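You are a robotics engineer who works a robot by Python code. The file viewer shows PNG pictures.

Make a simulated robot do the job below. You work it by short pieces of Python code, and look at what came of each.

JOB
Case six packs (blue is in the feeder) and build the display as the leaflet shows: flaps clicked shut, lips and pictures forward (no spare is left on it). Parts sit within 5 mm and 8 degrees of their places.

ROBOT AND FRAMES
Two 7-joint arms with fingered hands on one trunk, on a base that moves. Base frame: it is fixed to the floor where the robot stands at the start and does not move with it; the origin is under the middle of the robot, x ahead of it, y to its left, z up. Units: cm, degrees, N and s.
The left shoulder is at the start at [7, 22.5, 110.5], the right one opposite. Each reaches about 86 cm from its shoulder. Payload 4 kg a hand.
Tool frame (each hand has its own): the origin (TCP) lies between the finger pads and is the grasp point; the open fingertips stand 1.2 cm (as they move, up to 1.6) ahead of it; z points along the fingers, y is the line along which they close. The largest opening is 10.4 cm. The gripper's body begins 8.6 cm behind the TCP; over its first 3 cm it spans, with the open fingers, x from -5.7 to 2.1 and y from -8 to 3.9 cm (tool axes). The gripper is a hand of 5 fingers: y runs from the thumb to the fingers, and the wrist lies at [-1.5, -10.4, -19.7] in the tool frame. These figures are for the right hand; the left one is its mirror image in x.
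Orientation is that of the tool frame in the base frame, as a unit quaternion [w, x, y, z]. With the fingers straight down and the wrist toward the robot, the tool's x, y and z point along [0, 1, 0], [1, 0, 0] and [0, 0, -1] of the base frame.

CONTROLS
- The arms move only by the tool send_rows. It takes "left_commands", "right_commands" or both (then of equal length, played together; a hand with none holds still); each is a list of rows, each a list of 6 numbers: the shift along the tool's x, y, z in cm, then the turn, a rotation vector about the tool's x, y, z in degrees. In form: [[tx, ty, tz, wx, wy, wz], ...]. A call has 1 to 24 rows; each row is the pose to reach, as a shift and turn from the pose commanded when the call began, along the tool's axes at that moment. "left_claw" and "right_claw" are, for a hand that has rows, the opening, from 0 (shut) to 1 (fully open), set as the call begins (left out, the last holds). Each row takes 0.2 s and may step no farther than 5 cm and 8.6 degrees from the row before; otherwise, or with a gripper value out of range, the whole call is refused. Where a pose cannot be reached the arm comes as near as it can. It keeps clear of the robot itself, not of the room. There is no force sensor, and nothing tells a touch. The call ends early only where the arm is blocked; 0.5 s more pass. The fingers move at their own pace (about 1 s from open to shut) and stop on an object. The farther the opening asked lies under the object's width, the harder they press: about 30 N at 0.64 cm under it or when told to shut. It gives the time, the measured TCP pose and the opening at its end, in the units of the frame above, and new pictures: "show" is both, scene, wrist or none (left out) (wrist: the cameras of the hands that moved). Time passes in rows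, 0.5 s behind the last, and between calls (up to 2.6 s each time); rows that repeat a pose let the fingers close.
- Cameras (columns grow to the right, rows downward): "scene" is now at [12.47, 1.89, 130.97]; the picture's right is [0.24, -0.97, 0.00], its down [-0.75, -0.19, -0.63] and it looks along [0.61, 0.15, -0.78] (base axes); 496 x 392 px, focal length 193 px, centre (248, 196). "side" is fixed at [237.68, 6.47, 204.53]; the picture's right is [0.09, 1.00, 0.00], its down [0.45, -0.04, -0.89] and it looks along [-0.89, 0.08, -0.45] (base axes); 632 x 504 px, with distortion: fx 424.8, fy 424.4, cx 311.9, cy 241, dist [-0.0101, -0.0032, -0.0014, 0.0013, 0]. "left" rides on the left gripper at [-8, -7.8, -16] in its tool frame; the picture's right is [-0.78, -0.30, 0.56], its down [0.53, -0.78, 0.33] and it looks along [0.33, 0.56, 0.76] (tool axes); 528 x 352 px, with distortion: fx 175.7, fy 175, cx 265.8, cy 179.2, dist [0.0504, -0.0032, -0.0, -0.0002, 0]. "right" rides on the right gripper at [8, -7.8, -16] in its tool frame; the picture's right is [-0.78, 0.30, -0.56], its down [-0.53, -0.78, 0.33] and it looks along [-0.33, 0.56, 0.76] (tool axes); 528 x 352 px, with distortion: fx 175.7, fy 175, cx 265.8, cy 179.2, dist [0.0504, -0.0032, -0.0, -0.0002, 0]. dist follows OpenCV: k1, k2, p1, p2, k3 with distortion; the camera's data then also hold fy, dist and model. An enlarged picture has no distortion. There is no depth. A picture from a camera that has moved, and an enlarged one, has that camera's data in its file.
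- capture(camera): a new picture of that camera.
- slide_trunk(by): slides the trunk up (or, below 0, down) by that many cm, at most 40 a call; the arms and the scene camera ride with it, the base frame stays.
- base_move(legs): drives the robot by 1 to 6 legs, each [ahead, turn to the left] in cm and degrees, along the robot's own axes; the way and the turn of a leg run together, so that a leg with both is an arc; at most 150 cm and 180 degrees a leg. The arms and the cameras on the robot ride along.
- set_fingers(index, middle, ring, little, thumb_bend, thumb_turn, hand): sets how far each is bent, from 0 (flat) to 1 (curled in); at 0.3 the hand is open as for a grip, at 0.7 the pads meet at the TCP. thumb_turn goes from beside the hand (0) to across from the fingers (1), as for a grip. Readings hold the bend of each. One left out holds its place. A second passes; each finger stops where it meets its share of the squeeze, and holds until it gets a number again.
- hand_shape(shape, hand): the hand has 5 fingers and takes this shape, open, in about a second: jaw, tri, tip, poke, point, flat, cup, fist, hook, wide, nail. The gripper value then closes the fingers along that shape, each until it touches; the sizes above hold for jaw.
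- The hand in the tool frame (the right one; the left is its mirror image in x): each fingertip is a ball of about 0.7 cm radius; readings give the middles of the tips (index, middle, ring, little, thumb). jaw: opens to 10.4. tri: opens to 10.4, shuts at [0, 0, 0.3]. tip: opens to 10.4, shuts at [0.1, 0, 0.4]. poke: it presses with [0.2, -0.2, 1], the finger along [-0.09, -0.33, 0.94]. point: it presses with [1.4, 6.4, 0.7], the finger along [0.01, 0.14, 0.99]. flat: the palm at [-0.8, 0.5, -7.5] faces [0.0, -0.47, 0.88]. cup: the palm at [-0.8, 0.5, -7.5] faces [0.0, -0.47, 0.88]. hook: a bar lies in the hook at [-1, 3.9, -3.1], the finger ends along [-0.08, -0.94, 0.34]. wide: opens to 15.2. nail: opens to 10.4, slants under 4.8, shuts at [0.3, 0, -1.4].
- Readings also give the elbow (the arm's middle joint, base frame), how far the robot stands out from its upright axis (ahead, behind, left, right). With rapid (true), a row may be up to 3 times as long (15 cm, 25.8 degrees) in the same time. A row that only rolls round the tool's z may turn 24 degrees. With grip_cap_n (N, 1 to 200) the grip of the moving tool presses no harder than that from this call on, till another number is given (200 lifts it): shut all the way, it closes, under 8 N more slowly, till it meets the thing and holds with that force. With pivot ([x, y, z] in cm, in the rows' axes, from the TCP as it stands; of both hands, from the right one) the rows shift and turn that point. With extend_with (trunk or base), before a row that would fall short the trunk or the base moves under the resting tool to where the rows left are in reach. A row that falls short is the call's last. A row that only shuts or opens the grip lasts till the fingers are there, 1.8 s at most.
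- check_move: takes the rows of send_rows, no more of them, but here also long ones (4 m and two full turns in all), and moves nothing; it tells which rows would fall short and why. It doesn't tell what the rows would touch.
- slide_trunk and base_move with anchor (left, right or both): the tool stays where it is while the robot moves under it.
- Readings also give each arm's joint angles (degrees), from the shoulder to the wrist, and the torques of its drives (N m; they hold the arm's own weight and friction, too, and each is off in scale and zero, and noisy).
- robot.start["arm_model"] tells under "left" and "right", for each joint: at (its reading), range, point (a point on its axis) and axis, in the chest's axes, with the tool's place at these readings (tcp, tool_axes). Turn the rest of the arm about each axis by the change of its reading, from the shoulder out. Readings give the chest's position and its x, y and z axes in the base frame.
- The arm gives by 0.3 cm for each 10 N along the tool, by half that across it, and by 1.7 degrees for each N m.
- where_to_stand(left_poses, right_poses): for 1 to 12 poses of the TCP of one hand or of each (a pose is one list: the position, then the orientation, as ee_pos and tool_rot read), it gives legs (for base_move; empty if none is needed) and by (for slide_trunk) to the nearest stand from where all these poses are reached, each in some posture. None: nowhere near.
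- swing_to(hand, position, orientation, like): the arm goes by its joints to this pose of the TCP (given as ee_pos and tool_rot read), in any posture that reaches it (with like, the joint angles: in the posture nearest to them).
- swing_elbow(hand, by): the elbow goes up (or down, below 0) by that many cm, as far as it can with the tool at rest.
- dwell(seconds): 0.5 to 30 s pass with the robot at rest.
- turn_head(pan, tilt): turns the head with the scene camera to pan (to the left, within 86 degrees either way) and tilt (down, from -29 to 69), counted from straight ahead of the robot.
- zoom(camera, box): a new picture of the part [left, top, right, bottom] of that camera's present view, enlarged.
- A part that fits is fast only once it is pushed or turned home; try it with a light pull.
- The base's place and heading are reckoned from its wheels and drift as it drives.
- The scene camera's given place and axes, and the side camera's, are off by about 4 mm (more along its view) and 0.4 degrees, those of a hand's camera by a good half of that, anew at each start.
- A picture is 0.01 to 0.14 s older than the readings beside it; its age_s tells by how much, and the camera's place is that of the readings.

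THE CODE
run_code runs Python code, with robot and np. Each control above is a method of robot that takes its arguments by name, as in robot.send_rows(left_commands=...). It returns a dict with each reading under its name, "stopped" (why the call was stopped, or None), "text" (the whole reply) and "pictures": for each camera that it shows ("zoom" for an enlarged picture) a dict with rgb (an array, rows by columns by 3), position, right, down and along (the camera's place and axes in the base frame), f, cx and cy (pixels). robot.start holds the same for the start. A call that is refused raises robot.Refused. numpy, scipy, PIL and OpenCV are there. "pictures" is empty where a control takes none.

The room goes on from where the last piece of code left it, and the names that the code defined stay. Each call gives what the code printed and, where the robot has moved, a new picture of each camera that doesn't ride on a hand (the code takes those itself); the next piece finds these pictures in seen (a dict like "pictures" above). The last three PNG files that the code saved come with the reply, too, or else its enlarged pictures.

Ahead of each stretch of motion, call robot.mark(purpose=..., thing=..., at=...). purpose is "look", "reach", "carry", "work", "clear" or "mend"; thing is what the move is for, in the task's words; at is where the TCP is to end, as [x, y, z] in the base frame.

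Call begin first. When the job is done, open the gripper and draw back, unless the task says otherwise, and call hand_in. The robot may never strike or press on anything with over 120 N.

Request:
begin()

```text
The code runs in /workdir/runs/start0.
time: 0.0
left_ee_pos: [18.97, 58.73, 91.93]
left_tool_rot: [0.0, 0.707, 0.707, 0.001]
left_finger_gap: 10.33
left_shape: jaw
left_bend: [0.3, 0.3, 0.3, 0.3, 0.3, 0.97]
left_fingertips: [[-0.62, 5.85, 0.3], [1.04, 5.86, 0.47], [2.82, 6.01, 0.0], [4.36, 5.68, -1.88], [0.02, -5.89, 0.15]]
left_joint angles: [-47.2, 38.0, 89.6, 115.1, 87.2, -94.8, -27.0]
left_joint torques: [-2.3, 11.94, 5.37, 1.7, 0.49, 0.51, -0.07]
left_elbow: [-11.12, 44.46, 93.48]
right_ee_pos: [43.33, 8.26, 98.2]
right_tool_rot: [0.0, 0.707, 0.707, 0.0]
right_finger_gap: 10.37
right_shape: jaw
right_bend: [0.3, 0.3, 0.3, 0.3, 0.3, 0.97]
right_fingertips: [[0.68, 5.81, 0.37], [-1.08, 5.87, 0.47], [-2.82, 5.91, 0.04], [-4.29, 5.71, -1.96], [0.01, -5.88, 0.22]]
right_joint angles: [84.9, 2.2, -72.2, 110.6, 52.1, -115.2, 92.7]
right_joint torques: [13.8, 0.32, 6.02, 0.75, -0.87, -0.02, 0.01]
right_elbow: [40.02, -21.74, 108.2]
trunk travel left (down, up): [-60.0, 34.0]
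robot x, y, heading: [0.06, 0.03, 0.3]
stands out: [50.9, 27.0, 65.2, 30.8]
chest position: [0.09, 0.03, 110.5]
chest axes: [[1.0, 0.0, -0.0001], [0.0, 1.0, -0.0002], [0.0001, 0.0002, 1.0]]
head pan, tilt: [14.0, 51.0]
at 0 s; pictures: scene, side
```

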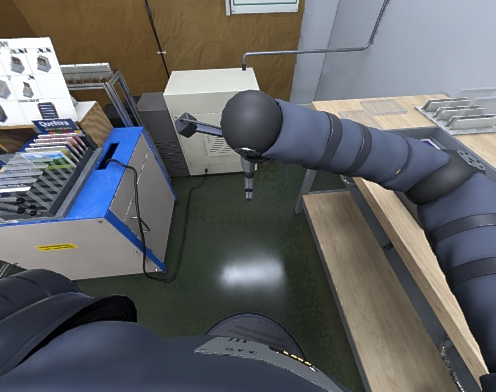

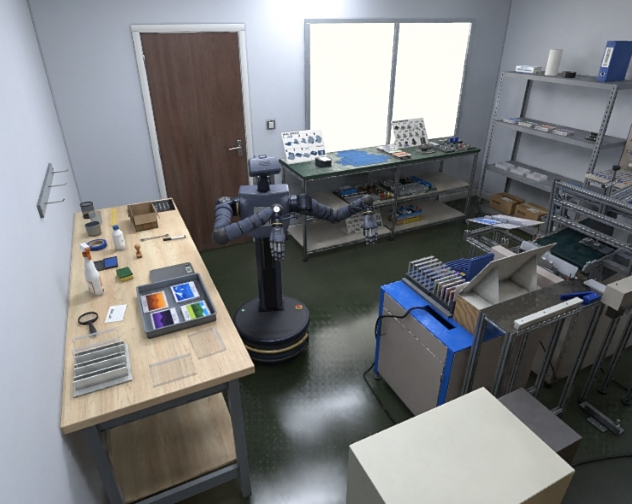

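```python
import numpy as np, cv2, json
from PIL import Image
print(robot.start.keys())
print(robot.start['text'] if 'text' in robot.start else '')
print(robot.start['arm_model'])
def save(p,name,scale=1):
    im=Image.fromarray(p['rgb'])
    if scale!=1: im=im.resize((int(im.width*scale),int(im.height*scale)),Image.LANCZOS)
    im.save(name)
r=robot.zoom(camera='side',box=[50,250,260,420]); p=r['pictures']['zoom']; print(p['rgb'].shape,{k:v for k,v in p.items() if k!='rgb'}); save(p,'z1.png')
r=robot.zoom(camera='side',box=[370,200,600,400]); save(r['pictures']['zoom'],'z2.png')
r=robot.zoom(camera='scene',box=[0,20,150,170]); save(r['pictures']['zoom'],'z3.png')
```

```text
dict_keys(['stopped', 'text', 'time', 'left_ee_pos', 'left_tool_rot', 'left_finger_gap', 'left_shape', 'left_bend', 'left_fingertips', 'left_joint angles', 'left_joint torques', 'left_elbow', 'right_ee_pos', 'right_tool_rot', 'right_finger_gap', 'right_shape', 'right_bend', 'right_fingertips', 'right_joint angles', 'right_joint torques', 'right_elbow', 'trunk travel left (down, up)', 'robot x, y, heading', 'stands out', 'chest position', 'chest axes', 'head pan, tilt', 'pictures', 'arm_model'])
time: 0.0
left_ee_pos: [18.97, 58.73, 91.93]
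left_tool_rot: [0.0, 0.707, 0.707, 0.001]
left_finger_gap: 10.33
left_shape: jaw
left_bend: [0.3, 0.3, 0.3, 0.3, 0.3, 0.97]
left_fingertips: [[-0.62, 5.85, 0.3], [1.04, 5.86, 0.47], [2.82, 6.01, 0.0], [4.36, 5.68, -1.88], [0.02, -5.89, 0.15]]
left_joint angles: [-47.2, 38.0, 89.6, 115.1, 87.2, -94.8, -27.0]
left_joint torques: [-2.3, 11.94, 5.37, 1.7, 0.49, 0.51, -0.07]
left_elbow: [-11.12, 44.46, 93.48]
right_ee_pos: [43.33, 8.26, 98.2]
right_tool_rot: [0.0, 0.707, 0.707, 0.0]
right_finger_gap: 10.37
right_shape: jaw
right_bend: [0.3, 0.3, 0.3, 0.3, 0.3, 0.97]
right_fingertips: [[0.68, 5.81, 0.37], [-1.08, 5.87, 0.47], [-2.82, 5.91, 0.04], [-4.29, 5.71, -1.96], [0.01, -5.88, 0.22]]
right_joint angles: [84.9, 2.2, -72.2, 110.6, 52.1, -115.2, 92.7]
right_joint torques: [13.8, 0.32, 6.02, 0.75, -0.87, -0.02, 0.01]
right_elbow: [40.02, -21.74, 108.2]
trunk travel left (down, up): [-60.0, 34.0]
robot x, y, heading: [0.06, 0.03, 0.3]
stands out: [50.9, 27.0, 65.2, 30.8]
chest position: [0.09, 0.03, 110.5]
chest axes: [[1.0, 0.0, -0.0001], [0.0, 1.0, -0.0002], [0.0001, 0.0002, 1.0]]
head pan, tilt: [14.0, 51.0]
{'left': {'at': [-47.2, 37.97, 89.55, 115.08, 87.18, -94.76, -27.05], 'range': [[-66.0, 170.0], [-23.0, 147.0], [-147.0, 147.0], [2.0, 144.0], [-164.0, 164.0], [-115.0, 115.0], [-172.0, 172.0]], 'point': [[6.99, 15.47, 0.01], [6.99, 22.47, 0.01], [1.26, 28.57, -5.29], [-11.18, 44.36, -16.83], [-5.31, 50.64, -11.5], [8.58, 60.19, 1.16], [11.89, 60.19, -3.23]], 'axis': [[0.0, -1.0, -0.0002], [0.6795, 0.0002, -0.7337], [0.5784, -0.6154, 0.5355], [0.6759, -0.006, -0.7369], [-0.6588, -0.453, -0.6006], [0.3631, -0.8907, 0.2735], [-0.6019, -0.0002, 0.7986]], 'slides': [False, False, False, False, False, False, False], 'tcp': [19.03, 58.69, -18.56], 'tool_axes': [[0.0, 1.0, 0.0002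], [1.0, 0.0, 0.0001], [0.0001, 0.0002, -1.0]]}, 'right': {'at': [84.87, 2.24, -72.18, 110.64, 52.09, -115.17, 92.74], 'range': [[-66.0, 170.0], [-23.0, 147.0], [-147.0, 147.0], [2.0, 144.0], [-164.0, 164.0], [-115.0, 115.0], [-172.0, 172.0]], 'point': [[6.99, -15.53, 0.0], [6.99, -22.53, 0.0], [16.84, -22.91, -0.88], [39.96, -21.91, -2.34], [38.99, -12.35, 0.82], [32.86, 6.71, 7.43], [36.18, 6.71, 3.04]], 'axis': [[0.0, -1.0, -0.0002], [-0.0893, 0.0002, -0.996], [0.9952, -0.0391, -0.0893], [0.0731, -0.306, 0.9492], [-0.2905, 0.904, 0.3138], [0.7976, 0.0476, 0.6013], [0.6019, 0.0002, -0.7985]], 'slides': [False, False, False, False, False, False, False], 'tcp': [43.31, 8.21, -12.29], 'tool_axes': [[0.0, 1.0, 0.0003], [1.0, 0.0, 0.0001], [0.0001, 0.0003, -1.0]]}}
(504, 632, 3) {'position': array([237.68,   6.47, 204.53]), 'right': array([0.0908, 0.9959, 0.    ]), 'down': array([ 0.4516, -0.0412, -0.8913]), 'along': array([-0.8876,  0.0809, -0.4535]), 'f': 1244.1, 'cx': 779.6, 'cy': -26.4, 'age_s': 0.071}
at 0 s; pictures: z1.png, z2.png, z3.png
```

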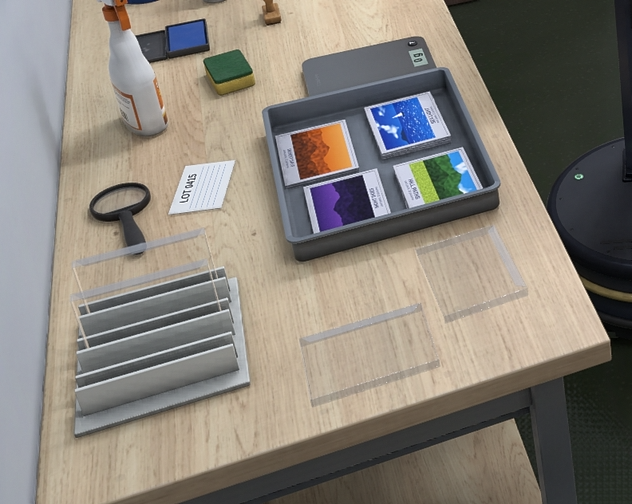

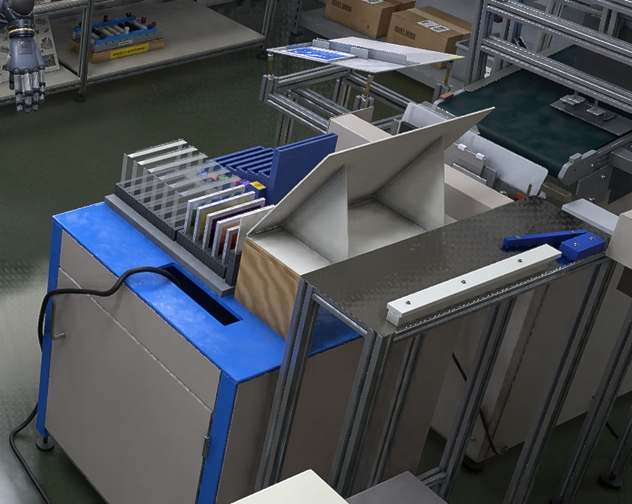

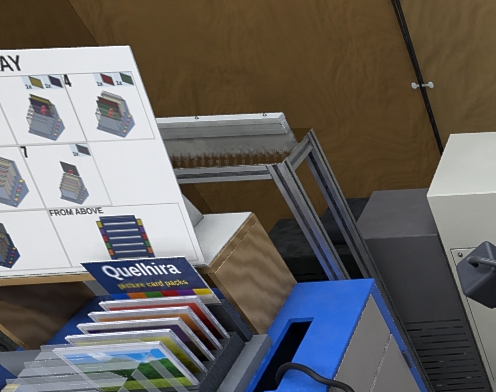

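```python
robot.mark(purpose='look',thing='leaflet',at=[18.97,58.73,91.93])
r=robot.turn_head(pan=58,tilt=35)
print(r['text'])
save(r['pictures']['scene'],'s.png',2)
```

```text
time: 1.5
left_ee_pos: [18.96, 58.73, 91.93]
left_tool_rot: [0.0, 0.707, 0.707, 0.001]
left_finger_gap: 10.33
left_shape: jaw
left_bend: [0.3, 0.3, 0.3, 0.3, 0.3, 0.97]
left_fingertips: [[-0.62, 5.85, 0.3], [1.04, 5.86, 0.47], [2.82, 6.01, 0.0], [4.36, 5.68, -1.88], [0.02, -5.89, 0.15]]
left_joint angles: [-47.2, 38.0, 89.6, 115.1, 87.2, -94.8, -27.0]
left_joint torques: [-2.17, 11.47, 5.32, 1.45, 0.51, 0.56, -0.03]
left_elbow: [-11.12, 44.46, 93.48]
right_ee_pos: [43.33, 8.26, 98.2]
right_tool_rot: [0.0, 0.707, 0.707, 0.0]
right_finger_gap: 10.37
right_shape: jaw
right_bend: [0.3, 0.3, 0.3, 0.3, 0.3, 0.97]
right_fingertips: [[0.68, 5.81, 0.37], [-1.08, 5.87, 0.47], [-2.82, 5.91, 0.04], [-4.29, 5.71, -1.96], [0.01, -5.88, 0.22]]
right_joint angles: [84.9, 2.2, -72.2, 110.6, 52.1, -115.2, 92.7]
right_joint torques: [13.82, 0.47, 6.28, 0.76, -0.85, -0.05, 0.03]
right_elbow: [40.02, -21.74, 108.2]
trunk travel left (down, up): [-60.0, 34.0]
robot x, y, heading: [0.06, 0.03, 0.3]
stands out: [50.9, 27.0, 65.2, 30.8]
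chest position: [0.09, 0.03, 110.5]
chest axes: [[1.0, 0.0, -0.0001], [0.0, 1.0, -0.0002], [0.0001, 0.0002, 1.0]]
head pan, tilt: [58.0, 34.9]
at 2 s; pictures: scene, side, s.png
```

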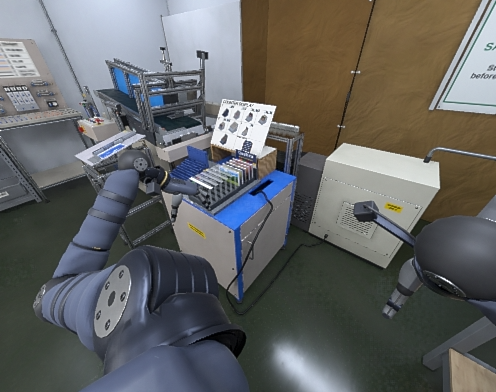

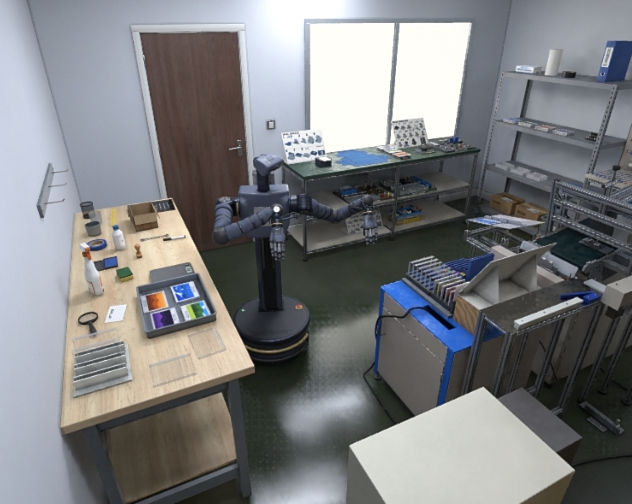

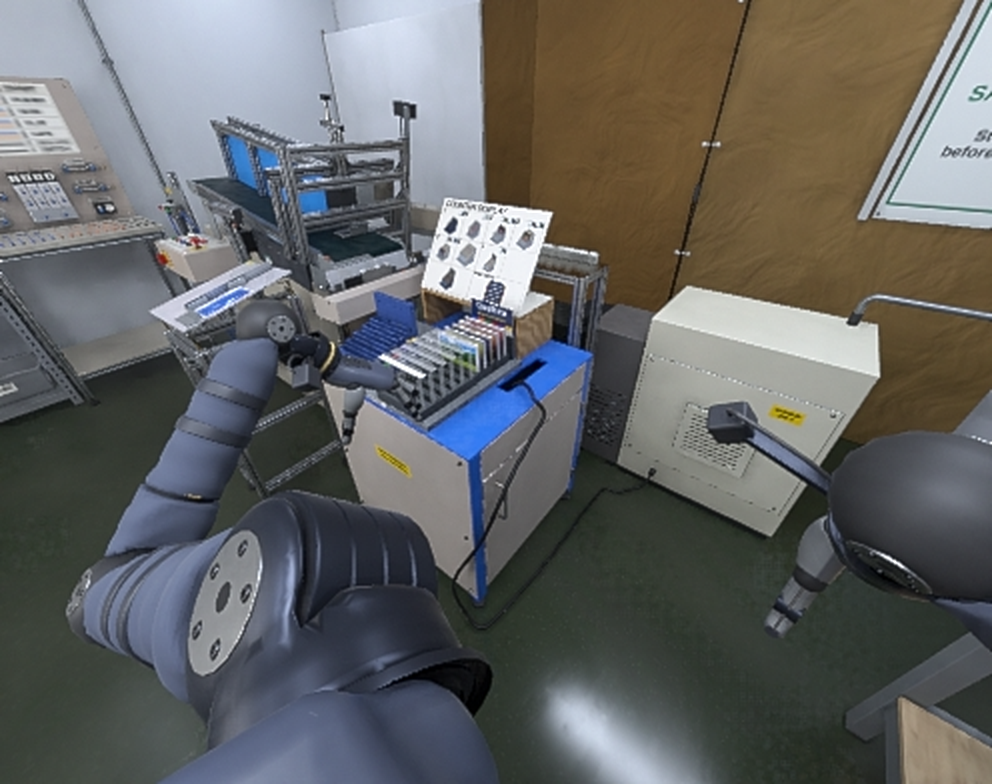

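```python
def Z(cam,box,name,scale=1):
    r=robot.zoom(camera=cam,box=box); p=r['pictures']['zoom']; save(p,name,scale); return p
pa=Z('scene',[203,92,285,157],'z1.png',2)
pb=Z('scene',[165,135,275,222],'z2.png',2)
pc=Z('scene',[65,115,165,185],'z3.png',2)
```

```text
at 2 s; pictures: z1.png, z2.png, z3.png
```

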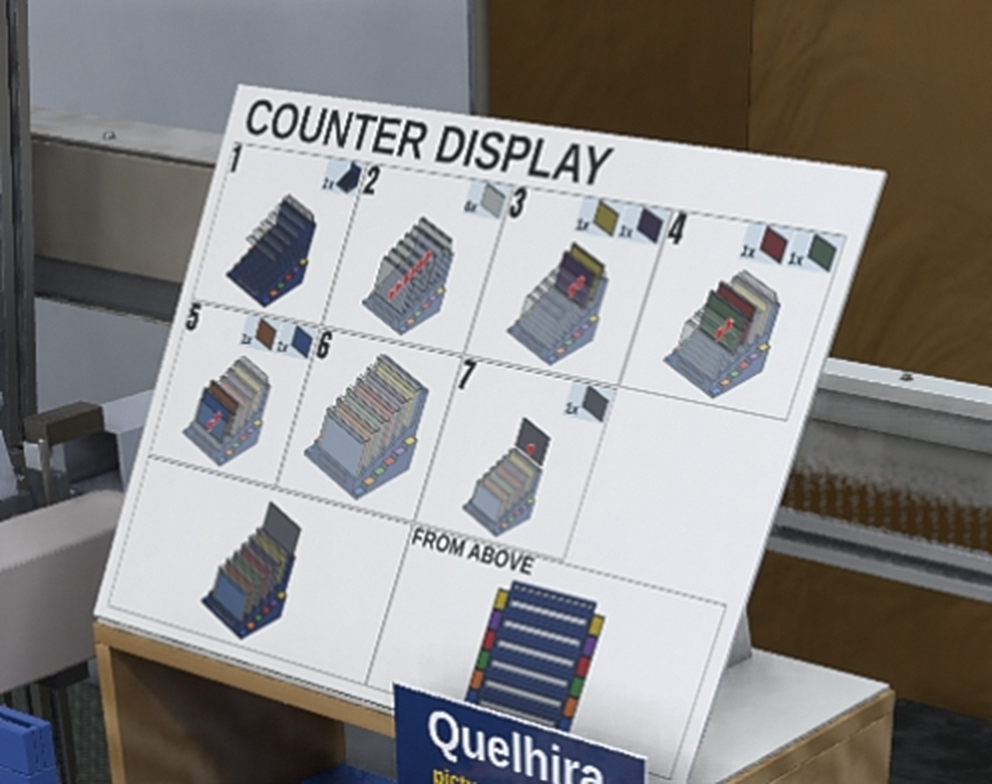

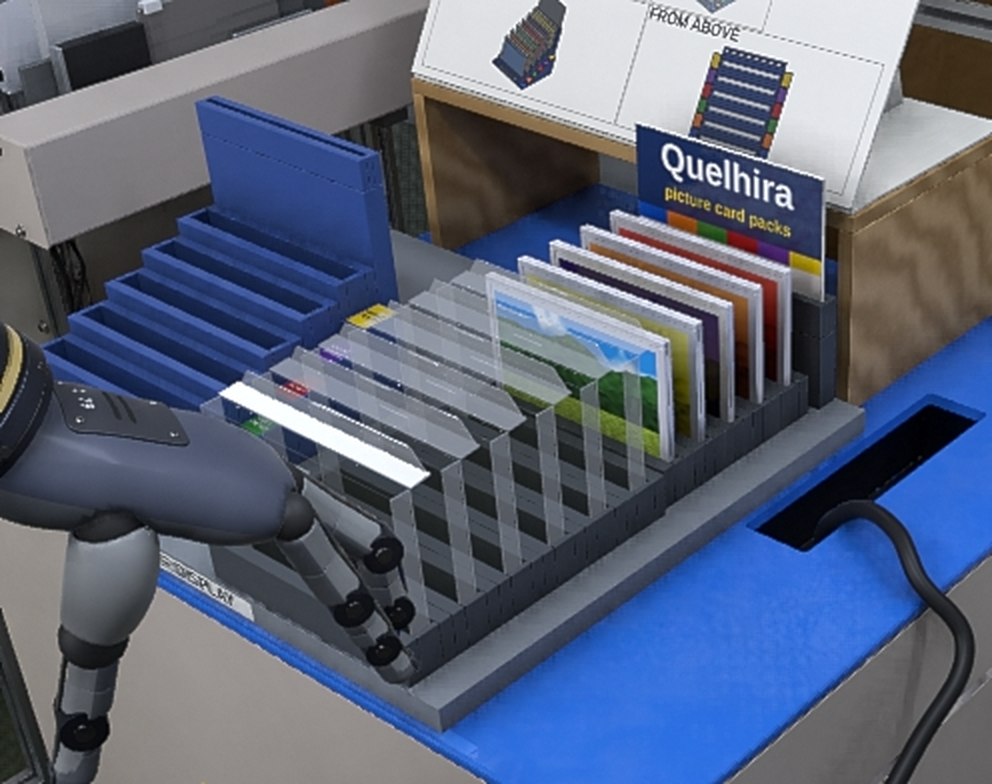

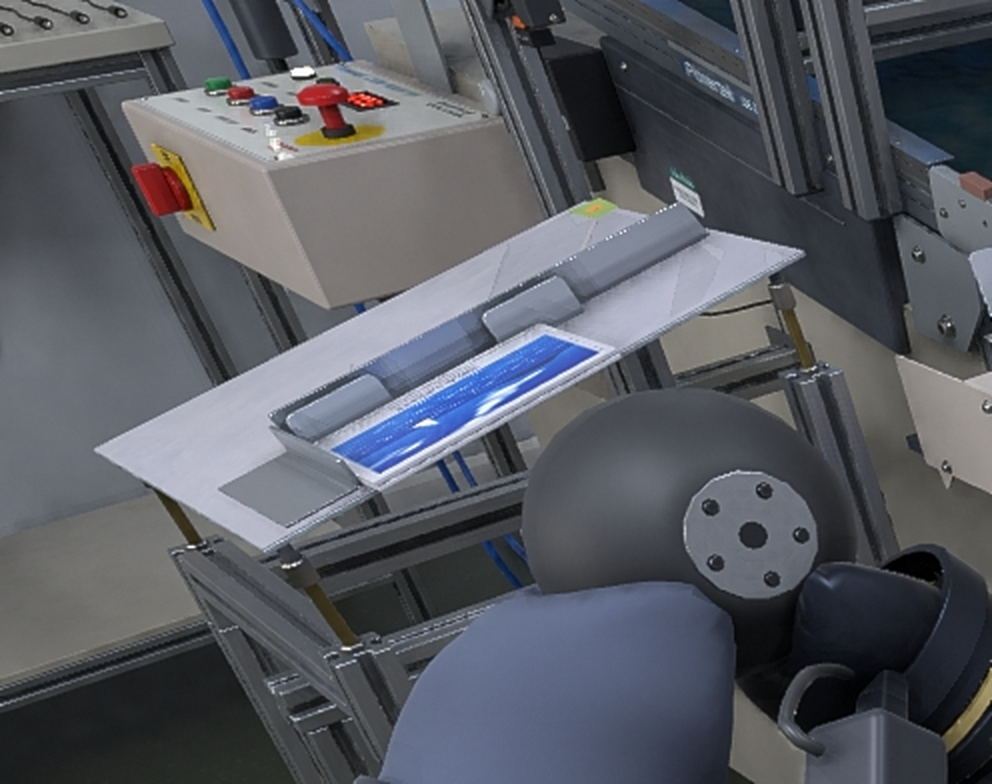

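```python
pd_=Z('side',[395,235,500,319],'z1.png',2)
pe=Z('side',[450,190,555,274],'z2.png',2)
pf=Z('scene',[208,96,256,134],'z3.png',2)
for p in (pa,pb,pc,pd_,pe): print({k:v for k,v in p.items() if k!='rgb'})
```

```text
{'position': array([  9.74,   7.58, 133.32]), 'right': array([ 8.476e-01, -5.306e-01,  1.000e-04]), 'down': array([-0.3039, -0.4856, -0.8196]), 'along': array([ 0.4349,  0.6947, -0.5729]), 'f': 1161.9, 'cx': 272.1, 'cy': 627.2, 'age_s': 0.018}
{'position': array([  9.74,   7.58, 133.32]), 'right': array([ 8.476e-01, -5.306e-01,  1.000e-04]), 'down': array([-0.3039, -0.4856, -0.8196]), 'along': array([ 0.4349,  0.6947, -0.5729]), 'f': 868.1, 'cx': 374.2, 'cy': 274.9, 'age_s': 0.018}
{'position': array([  9.74,   7.58, 133.32]), 'right': array([ 8.476e-01, -5.306e-01,  1.000e-04]), 'down': array([-0.3039, -0.4856, -0.8196]), 'along': array([ 0.4349,  0.6947, -0.5729]), 'f': 955.6, 'cx': 907.7, 'cy': 424.2, 'age_s': 0.018}
{'position': array([237.68,   6.47, 204.53]), 'right': array([0.0908, 0.9959, 0.    ]), 'down': array([ 0.4516, -0.0412, -0.8913]), 'along': array([-0.8876,  0.0809, -0.4535]), 'f': 2538.8, 'cx': -494.8, 'cy': 35.7, 'age_s': 0.112}
{'position': array([237.68,   6.47, 204.53]), 'right': array([0.0908, 0.9959, 0.    ]), 'down': array([ 0.4516, -0.0412, -0.8913]), 'along': array([-0.8876,  0.0809, -0.4535]), 'f': 2541.3, 'cx': -825.2, 'cy': 304.9, 'age_s': 0.112}
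at 2 s; pictures: z1.png, z2.png, z3.png
```

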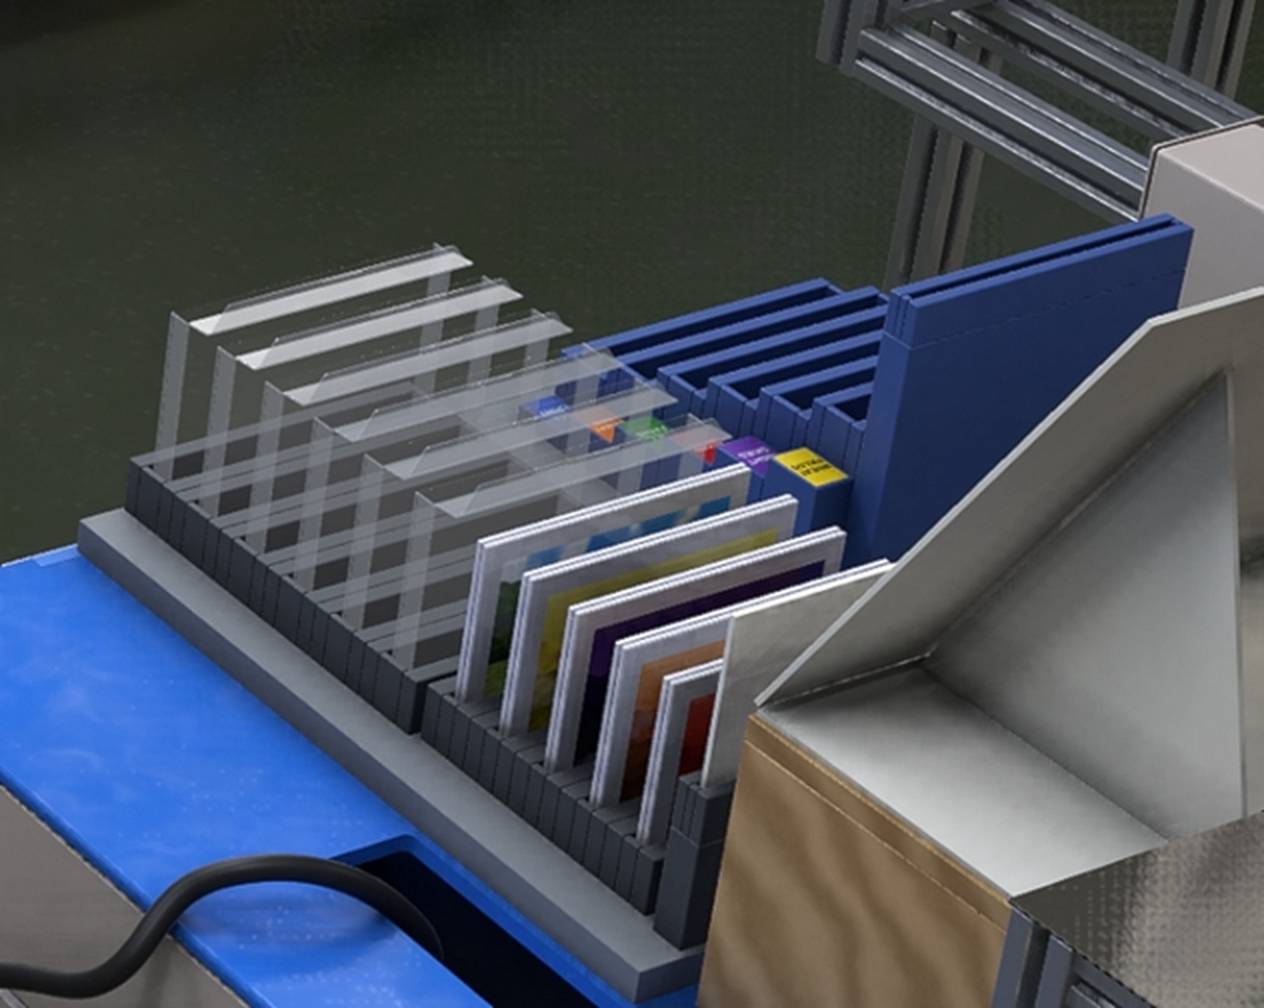

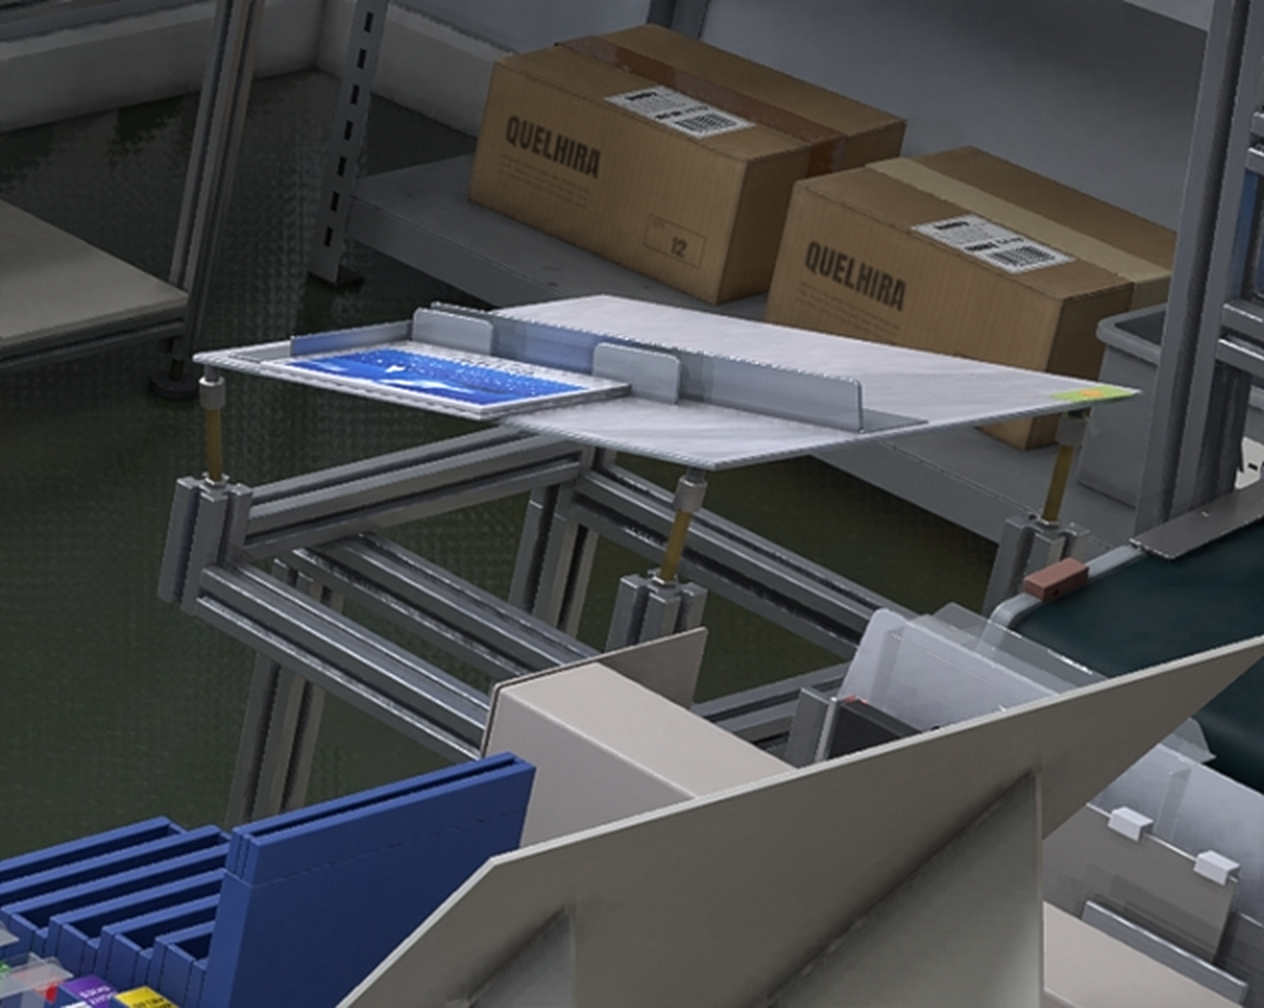

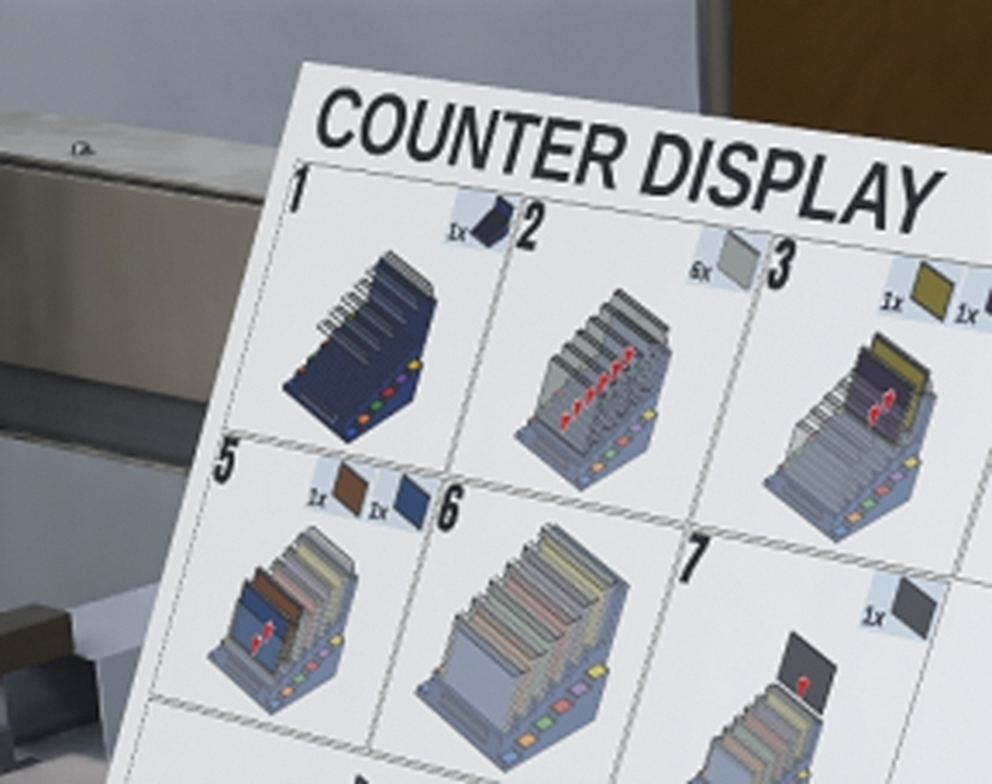

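```python
from scipy.spatial.transform import Rotation as Rot
np.set_printoptions(precision=2,suppress=True,linewidth=150)
def ray(p,u,v,s=1):
    u=(u+0.5)/s-0.5; v=(v+0.5)/s-0.5
    if 'dist' in p and p['dist'] is not None:
        K=np.array([[p['f'],0,p['cx']],[0,p.get('fy',p['f']),p['cy']],[0,0,1]])
        x,y=cv2.undistortPoints(np.array([[[u,v]]],float),K,np.array(p['dist'],float))[0,0]
    else:
        x=(u-p['cx'])/p['f']; y=(v-p['cy'])/p['f']
    d=np.array(p['along'])+x*np.array(p['right'])+y*np.array(p['down'])
    return np.array(p['position'],float),d/np.linalg.norm(d)
def tri(*rs):
    A=np.zeros((3,3));b=np.zeros(3)
    for o,d in rs:
        M=np.eye(3)-np.outer(d,d);A+=M;b+=M@o
    X=np.linalg.solve(A,b)
    return X,[round(float(np.linalg.norm(np.cross(X-o,d))),2) for o,d in rs]
def onz(r,z):
    o,d=r; return o+d*(z-o[2])/d[2]
pts={'plate near':((442,712),(80,521)),'plate far':((864,410),(640,972)),
'wall R back':((381,152),(912,307)),'wall R front':((364,158),(889,293)),'wall L front':((197,101),(1170,215)),'wall L back':((211,96),(1193,229)),
'green R':((668,340),(479,541)),'green L':((488,272),(745,465)),'yellow R':((699,320),(525,574)),'yellow L':((521,257),(793,496)),
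'header R':((824,177),(733,615)),'header L':((636,124),(890,560)),'case1 R':((411,490),(174,313)),'ylabel':((371,317),(811,466)),'purple':((338,353),(748,455))}
for k,(a,b) in pts.items(): print(k,*tri(ray(pb,*a,2),ray(pd_,*b,2)))
pts={'tray a':((95,450),(603,296)),'tray b':((265,550),(194,356)),'tray c':((804,253),(716,467)),'tray d':((598,198),(1141,391)),'pack c':((618,350),(478,411)),'pack a':((375,485),(262,360)),'pack d':((540,324),(628,385))}
for k,(a,b) in pts.items(): print(k,*tri(ray(pc,*a,2),ray(pe,*b,2)))
```

```text
plate near [33.57 76.97 73.12] [0.32, 0.32]
plate far [70.88 90.61 73.34] [0.18, 0.18]
wall R back [ 46.04 110.4   90.45] [0.21, 0.21]
wall R front [ 44.7  109.91  90.48] [0.18, 0.18]
wall L front [ 38.86 126.04  90.42] [0.31, 0.31]
wall L back [ 40.04 126.62  90.33] [0.27, 0.27]
green R [54.34 88.05 84.53] [0.16, 0.16]
green L [ 49.21 102.24  84.49] [0.19, 0.19]
yellow R [57.15 89.12 84.57] [0.12, 0.12]
yellow L [ 52.02 103.28  84.46] [0.25, 0.25]
header R [68.76 92.98 89.77] [0.09, 0.09]
header L [ 62.09 103.59  89.46] [1.73, 1.73]
case1 R [34.59 80.11 85.17] [0.27, 0.27]
ylabel [ 43.18 108.48  80.31] [0.3, 0.3]
purple [ 40.13 106.89  79.19] [0.27, 0.27]
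tray a [-22.66 162.54  85.21] [0.78, 0.78]
tray b [-11.8  132.72  87.61] [0.61, 0.61]
tray c [ 19.47 145.18  95.06] [0.5, 0.5]
tray d [  9.29 174.18  93.18] [0.72, 0.72]
pack c [  7.66 138.87  92.99] [0.51, 0.51]
pack a [ -5.97 133.68  89.79] [0.74, 0.74]
pack d [  3.9  149.09  92.27] [0.59, 0.59]
at 2 s; pictures: none, as the robot has not moved
```

```python
TH=np.radians(20.0)
def toL(X,TH=TH):
    X=np.array(X,float); c,s=np.cos(TH),np.sin(TH); return np.array([c*X[0]+s*X[1],-s*X[0]+c*X[1],X[2]])
ps=seen['scene']; pside=seen['side']
print({k:v for k,v in pside.items() if k!='rgb'})
X,e=tri(ray(ps,470,452,2),ray(pside,380,286)); print(toL(X),e)
for nm,uv in {'foot':(478,603),'feeder foot':(262,497),'feeder foot2':(345,450),'cable':(482,628),'cable2':(457,585),'bench leg':(850,725)}.items():
    X=onz(ray(ps,*uv,2),0); print(nm,X,toL(X))
p1=Z('scene',[70,150,230,276],'z1.png',2)
p2=Z('scene',[130,150,215,230],'z2.png',2)
p3=Z('side',[200,140,400,380],'z3.png',2)
```

```text
{'position': array([237.68,   6.47, 204.53]), 'right': array([0.09, 1.  , 0.  ]), 'down': array([ 0.45, -0.04, -0.89]), 'along': array([-0.89,  0.08, -0.45]), 'f': 424.8, 'cx': 311.9, 'cy': 241.0, 'fy': 424.4, 'dist': array([-0.01, -0.  , -0.  ,  0.  ,  0.  ]), 'model': 'radial', 'age_s': 0.112}
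[57.89 46.93 72.53] [0.53, 0.53]
foot [39.55 67.01  0.  ] [60.09 49.44  0.  ]
feeder foot [-17.63 156.1    0.  ] [ 36.83 152.72   0.  ]
feeder foot2 [ 20.55 166.91   0.  ] [ 76.4  149.81   0.  ]
cable [36.72 59.47  0.  ] [54.85 43.33  0.  ]
cable2 [36.37 76.33  0.  ] [60.29 59.29  0.  ]
bench leg [108.71 -14.39   0.  ] [ 97.23 -50.7    0.  ]
at 2 s; pictures: z1.png, z2.png, z3.png
```

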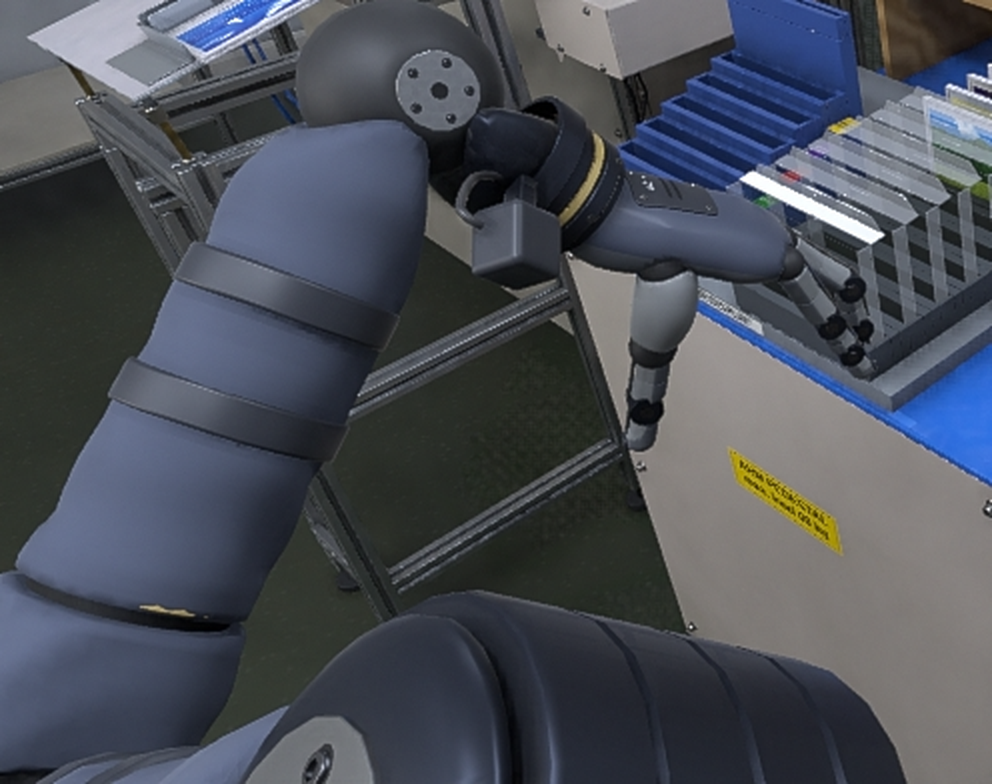

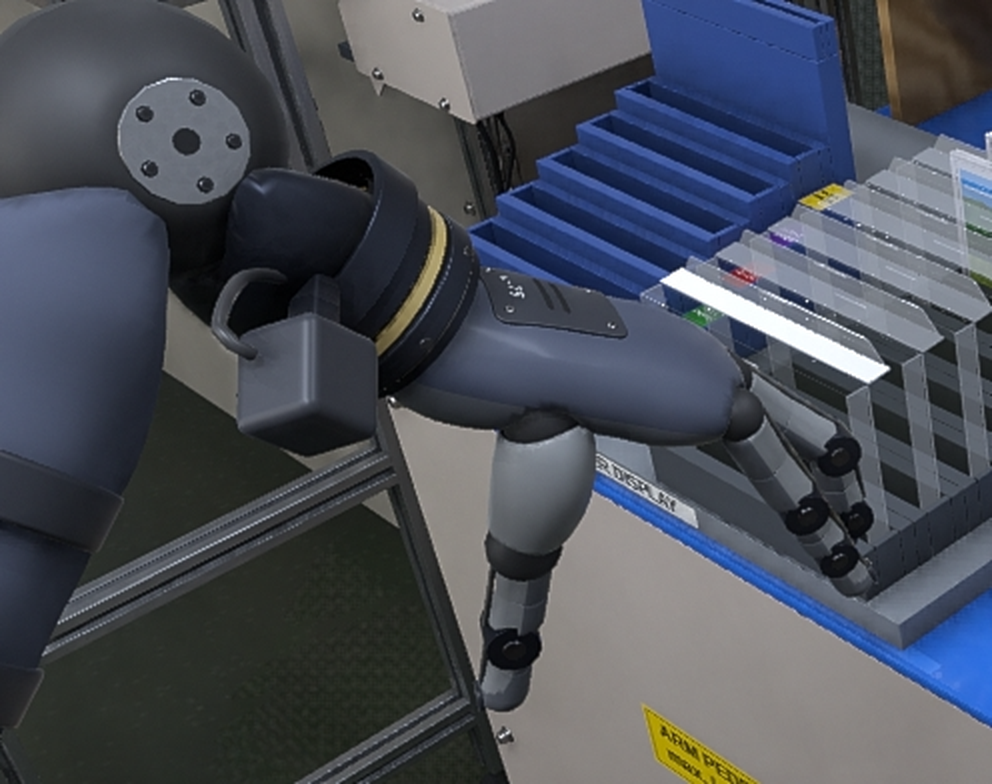

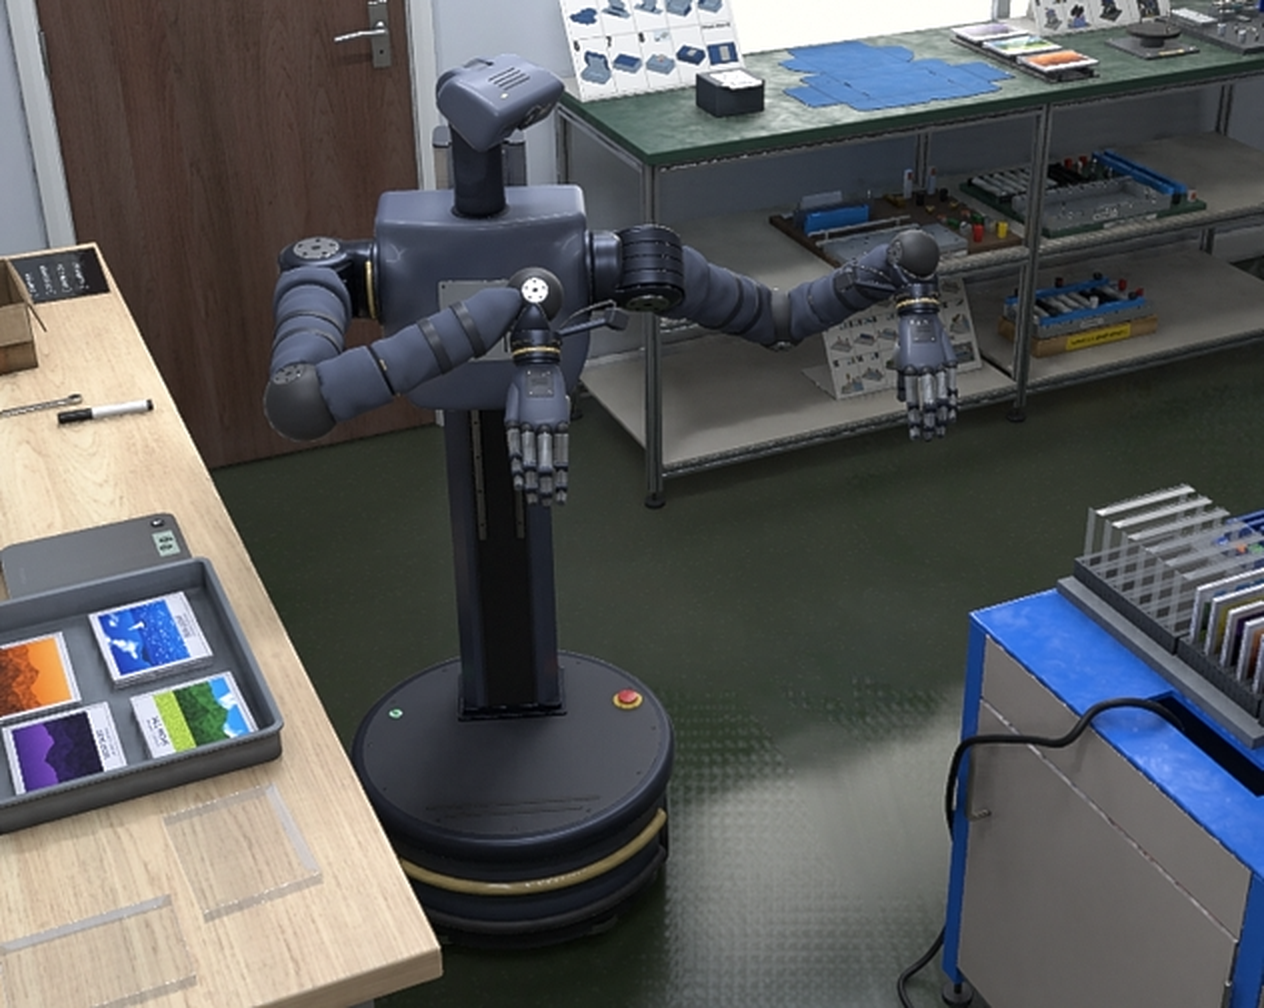

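```python
from scipy.optimize import least_squares
AM=robot.start['arm_model']
def fk(hand,q,all_=False):
    m=AM[hand]; R=np.eye(3); t=np.zeros(3); P=[]
    for i in range(7):
        a=np.array(m['axis'][i]); a=a/np.linalg.norm(a); p=np.array(m['point'][i])
        P.append(R@p+t)
        Ri=Rot.from_rotvec(a*np.radians(q[i]-m['at'][i])).as_matrix()
        t=R@(p-Ri@p)+t; R=R@Ri
    pos=R@np.array(m['tcp'])+t; Rt=R@np.array(m['tool_axes']).T
    return (pos,Rt,P) if all_ else (pos,Rt)
def ik(hand,pos,R,q0,w=0.02):
    rg=np.array(AM[hand]['range']); mid=rg.mean(1); half=(rg[:,1]-rg[:,0])/2
    def f(q):
        p,Rq=fk(hand,q)
        return np.r_[p-pos,Rot.from_matrix(Rq@R.T).as_rotvec()*30,w*((q-mid)/half)**3*10]
    s=least_squares(f,np.clip(q0,rg[:,0]+.1,rg[:,1]-.1),bounds=(rg[:,0],rg[:,1]))
    return s.x,np.linalg.norm(s.fun[:6]),np.min(np.minimum(s.x-rg[:,0],rg[:,1]-s.x))
RD=np.array([[0,1,0],[1,0,0],[0,0,-1.]]).T   # fingers down, in a frame with x ahead
def Rax(ax,deg): 
    v={'x':[1,0,0],'y':[0,1,0],'z':[0,0,1]}[ax]; return Rot.from_rotvec(np.array(v)*np.radians(deg)).as_matrix()
Rfeed=np.array([[-1,0,0],[0,0,-1],[0,1,0.]]).T; Rfeed[:,0]=np.cross(Rfeed[:,1],Rfeed[:,2]); Rfeed=Rax('y',-12.5)@Rfeed
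q0=np.array([40,20,-40,90,30,-60,40.])
for bu,bv,cz in [(25,85,110.5),(25,85,120),(25,85,128),(25,92,120),(20,92,120),(25,98,120)]:
    print(bu,bv,cz)
    for nm,P,R in [('case1',(60,71,84),RD),('case1 side',(60,64,83),Rax('x',60)@RD),('red',(94,71,83),RD),('header',(97,71,96),RD),('stand1',(61,96.6,98),RD),('stand6',(77,96.6,103),RD),('head',(79,96.6,108),RD),('feed',(47,128.5,91),Rfeed)]:
        q,e,mg=ik('right',np.array(P)-[bu,bv,cz],R,q0); print('   ',nm,q.round(0),round(e,2),round(mg),fk('right',q,True)[2][3].round(0))
```

```text
25 85 110.5
    case1 [ 105.   38. -124.  144.   43.  -80.  115.] 3.14 0 [ 33. -42.   6.]
    case1 side [  9.  95. -57. 130.  58.  15.  70.] 0.0 14 [  8. -56.   1.]
    red [ 73.  28. -76.  77.  46. -67.  52.] 0.0 48 [ 36. -37.  -8.]
    header [ 91.  25. -81.  68.  61. -72.  45.] 0.0 43 [ 38. -35.   1.]
    stand1 [124.  -5. -98. 114.  84. -85. 119.] 0.0 18 [ 34. -18.  18.]
    stand6 [115.   0. -97.  87.  79. -83.  89.] 0.0 23 [ 37. -21.  14.]
    head [119.  -1. -95.  79.  83. -84.  81.] 0.0 22 [ 36. -20.  16.]
    feed [ 25. -23. -79.  96.  16. -63. 172.] 4.38 0 [ 20.  -8. -27.]
25 85 120
    case1 [ 28.  48. -69. 141.   6. -93.  77.] 0.0 3 [ 19. -46. -21.]
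    case1 side [  6.  81. -62. 116.  47.  18.  71.] 0.0 28 [  9. -55.  -7.]
    red [ 59.  24. -68.  70.  35. -61.  48.] 0.0 47 [ 34. -34. -15.]
    header [ 78.  25. -76.  68.  51. -67.  46.] 0.0 48 [ 37. -35.  -6.]
    stand1 [ 106.   -8. -104.  115.   67.  -90.  126.] 0.0 15 [ 38. -16.   9.]
    stand6 [103.   0. -98.  91.  65. -83.  95.] 0.0 23 [ 39. -21.   7.]
    head [108.  -0. -97.  86.  71. -82.  88.] 0.0 23 [ 38. -20.  10.]
    feed [ 19. -23. -82.  84.  10. -54. 172.] 1.59 0 [ 17.  -8. -28.]
25 85 128
    case1 [ -7.  33. -41. 130. -10. -78.  52.] 0.0 14 [  5. -39. -28.]
    case1 side [  6.  69. -66. 102.  37.  22.  76.] 0.0 42 [  9. -53. -13.]
    red [ 52.  19. -65.  58.  28. -51.  46.] 0.0 42 [ 33. -31. -19.]
    header [ 67.  22. -70.  64.  42. -62.  45.] 0.0 45 [ 36. -33. -11.]
    stand1 [  13.  -17.  -60.  112.  -31. -111.   45.] 0.0 4 [ 15. -11. -30.]
    stand6 [ 89.   0. -98.  91.  51. -84.  95.] 0.0 23 [ 40. -21.  -1.]
    head [ 96.  -0. -97.  88.  59. -82.  92.] 0.0 23 [ 40. -21.   3.]
    feed [ 17. -23. -84.  71.   8. -41. 172.] 0.6 0 [ 16.  -8. -28.]
25 92 120
    case1 [ 20.  64. -60. 143.  10. -79.  75.] 0.0 1 [ 13. -51. -15.]
    case1 side [  6.  86. -63. 108.  33.  29.  88.] 0.0 36 [  8. -55.  -4.]
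    red [ 57.  31. -64.  71.  38. -58.  41.] 0.0 54 [ 32. -38. -15.]
    header [ 76.  33. -72.  70.  53. -65.  39.] 0.0 50 [ 35. -39.  -6.]
    stand1 [ 108.    3. -107.  128.   64.  -88.  128.] 0.0 16 [ 39. -22.  10.]
    stand6 [ 104.   12. -100.  103.   64.  -82.   95.] 0.0 33 [ 39. -27.   7.]
    head [109.  12. -98.  97.  71. -81.  88.] 0.0 34 [ 38. -27.  10.]
    feed [ -1. -19. -69.  98.   4. -63. 150.] 0.0 4 [  7. -10. -31.]
20 92 120
    case1 [ 32.  62. -65. 136.  17. -76.  74.] 0.0 8 [ 17. -51. -14.]
    case1 side [-19.  28.  20. 103.  95. -64.  -4.] 0.0 41 [ -1. -39. -28.]
    red [ 61.  23. -62.  53.  42. -53.  31.] 0.0 46 [ 35. -34. -14.]
    header [ 77.  23. -68.  50.  54. -61.  28.] 0.0 46 [ 38. -33.  -6.]
    stand1 [ 104.    8. -106.  121.   61.  -87.  118.] 0.0 23 [ 39. -25.   8.]
    stand6 [ 99.  11. -97.  92.  62. -80.  85.] 0.0 34 [ 39. -27.   5.]
    head [105.  10. -95.  86.  68. -80.  79.] 0.0 33 [ 39. -26.   8.]
    feed [  9. -19. -67.  94.  12. -62. 152.] 0.0 4 [ 13. -10. -30.]
25 98 120
    case1 [ 11.  78. -52. 142.  13. -63.  77.] 0.0 2 [ 10. -55.  -8.]
    case1 side [-25.  28.  32.  99. 101. -73. -12.] 0.0 41 [ -4. -39. -27.]
    red [ 55.  37. -60.  70.  43. -55.  33.] 0.0 60 [ 30. -41. -15.]
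    header [ 74.  38. -69.  69.  56. -63.  32.] 0.0 52 [ 33. -41.  -7.]
    stand1 [ 108.   14. -109.  137.   60.  -88.  126.] 0.0 7 [ 38. -29.   9.]
    stand6 [103.  23. -99. 110.  62. -81.  92.] 0.0 34 [ 37. -33.   7.]
    head [109.  22. -98. 105.  69. -81.  86.] 0.0 34 [ 37. -33.  10.]
    feed [ -7. -12. -65. 110.   6. -67. 144.] 0.0 11 [  4. -14. -32.]
at 2 s; pictures: none, as the robot has not moved
```

```python
from scipy.spatial.transform import Slerp
ST=dict(r) if False else None
def upd(r):
    global ST
    if 'right_ee_pos' in r: ST=r
    return r
upd(robot.dwell(seconds=0.5)) if False else None
ST=robot.start
def q2R(q): return Rot.from_quat([q[1],q[2],q[3],q[0]]).as_matrix()
def R2q(R):
    x,y,z,w=Rot.from_matrix(R).as_quat(); return [w,x,y,z]
def pose(h): return np.array(ST[h+'_ee_pos'],float),q2R(ST[h+'_tool_rot'])
def rows_of(p0,R0,poses):
    return [list(map(float,np.r_[R0.T@(p-p0),np.degrees(Rot.from_matrix(R0.T@R).as_rotvec())])) for p,R in poses]
def line(p0,R0,p1,R1,n,ease=True):
    sl=Slerp([0,1],Rot.from_matrix([R0,R1])); out=[]
    for i in range(1,n+1):
        t=i/n
        if ease: t=0.5*t+0.5*(3*t*t-2*t**3)
        out.append((p0+(p1-p0)*t,sl(min(t,1)).as_matrix()))
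    return out
def brief(r):
    print('t',r.get('time'),'stopped',r['stopped'])
    for h in ('left','right'): print(h,r[h+'_ee_pos'],r[h+'_tool_rot'],'gap',r[h+'_finger_gap'],'q',r[h+'_joint angles'])
    print('base',r['robot x, y, heading'],'chest',r['chest position'])
pl,Rl=pose('left'); pr,Rr=pose('right')
L=rows_of(pl,Rl,line(pl,Rl,np.array([31,27,93.]),RD,10))
Rr_=rows_of(pr,Rr,line(pr,Rr,np.array([35,-26,94.]),RD,10))
print(robot.check_move(left_commands=L,right_commands=Rr_)['text'])
```

```text
left hand would fall short: row 6, 7, 8, 9, 10 (row 6: joint 4 at its end (1 is at the shoulder); short by 4.4 cm and 0.0 degrees; the last pose is in reach with the trunk moved by -20.0 cm; with extend_with the robot looks for a place from which the rows are in reach)
right hand would fall short: row 6, 7, 8, 9, 10 (row 6: joint 4 at its end (1 is at the shoulder); short by 1.9 cm and 0.0 degrees; the last pose is in reach with the trunk moved by -15.0 cm; with extend_with the robot looks for a place from which the rows are in reach)
left fingertips at the last pose, as now bent (base frame): [[36.9, 26.4, 92.7], [37.0, 28.1, 92.6], [37.1, 29.8, 93.0], [36.8, 31.3, 94.9], [25.2, 27.0, 92.8]]
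right fingertips at the last pose, as now bent (base frame): [[40.8, -25.4, 93.7], [40.9, -27.1, 93.6], [40.9, -28.8, 94.0], [40.7, -30.3, 95.9], [29.1, -26.0, 93.8]]
at 2 s; pictures: scene, side
```

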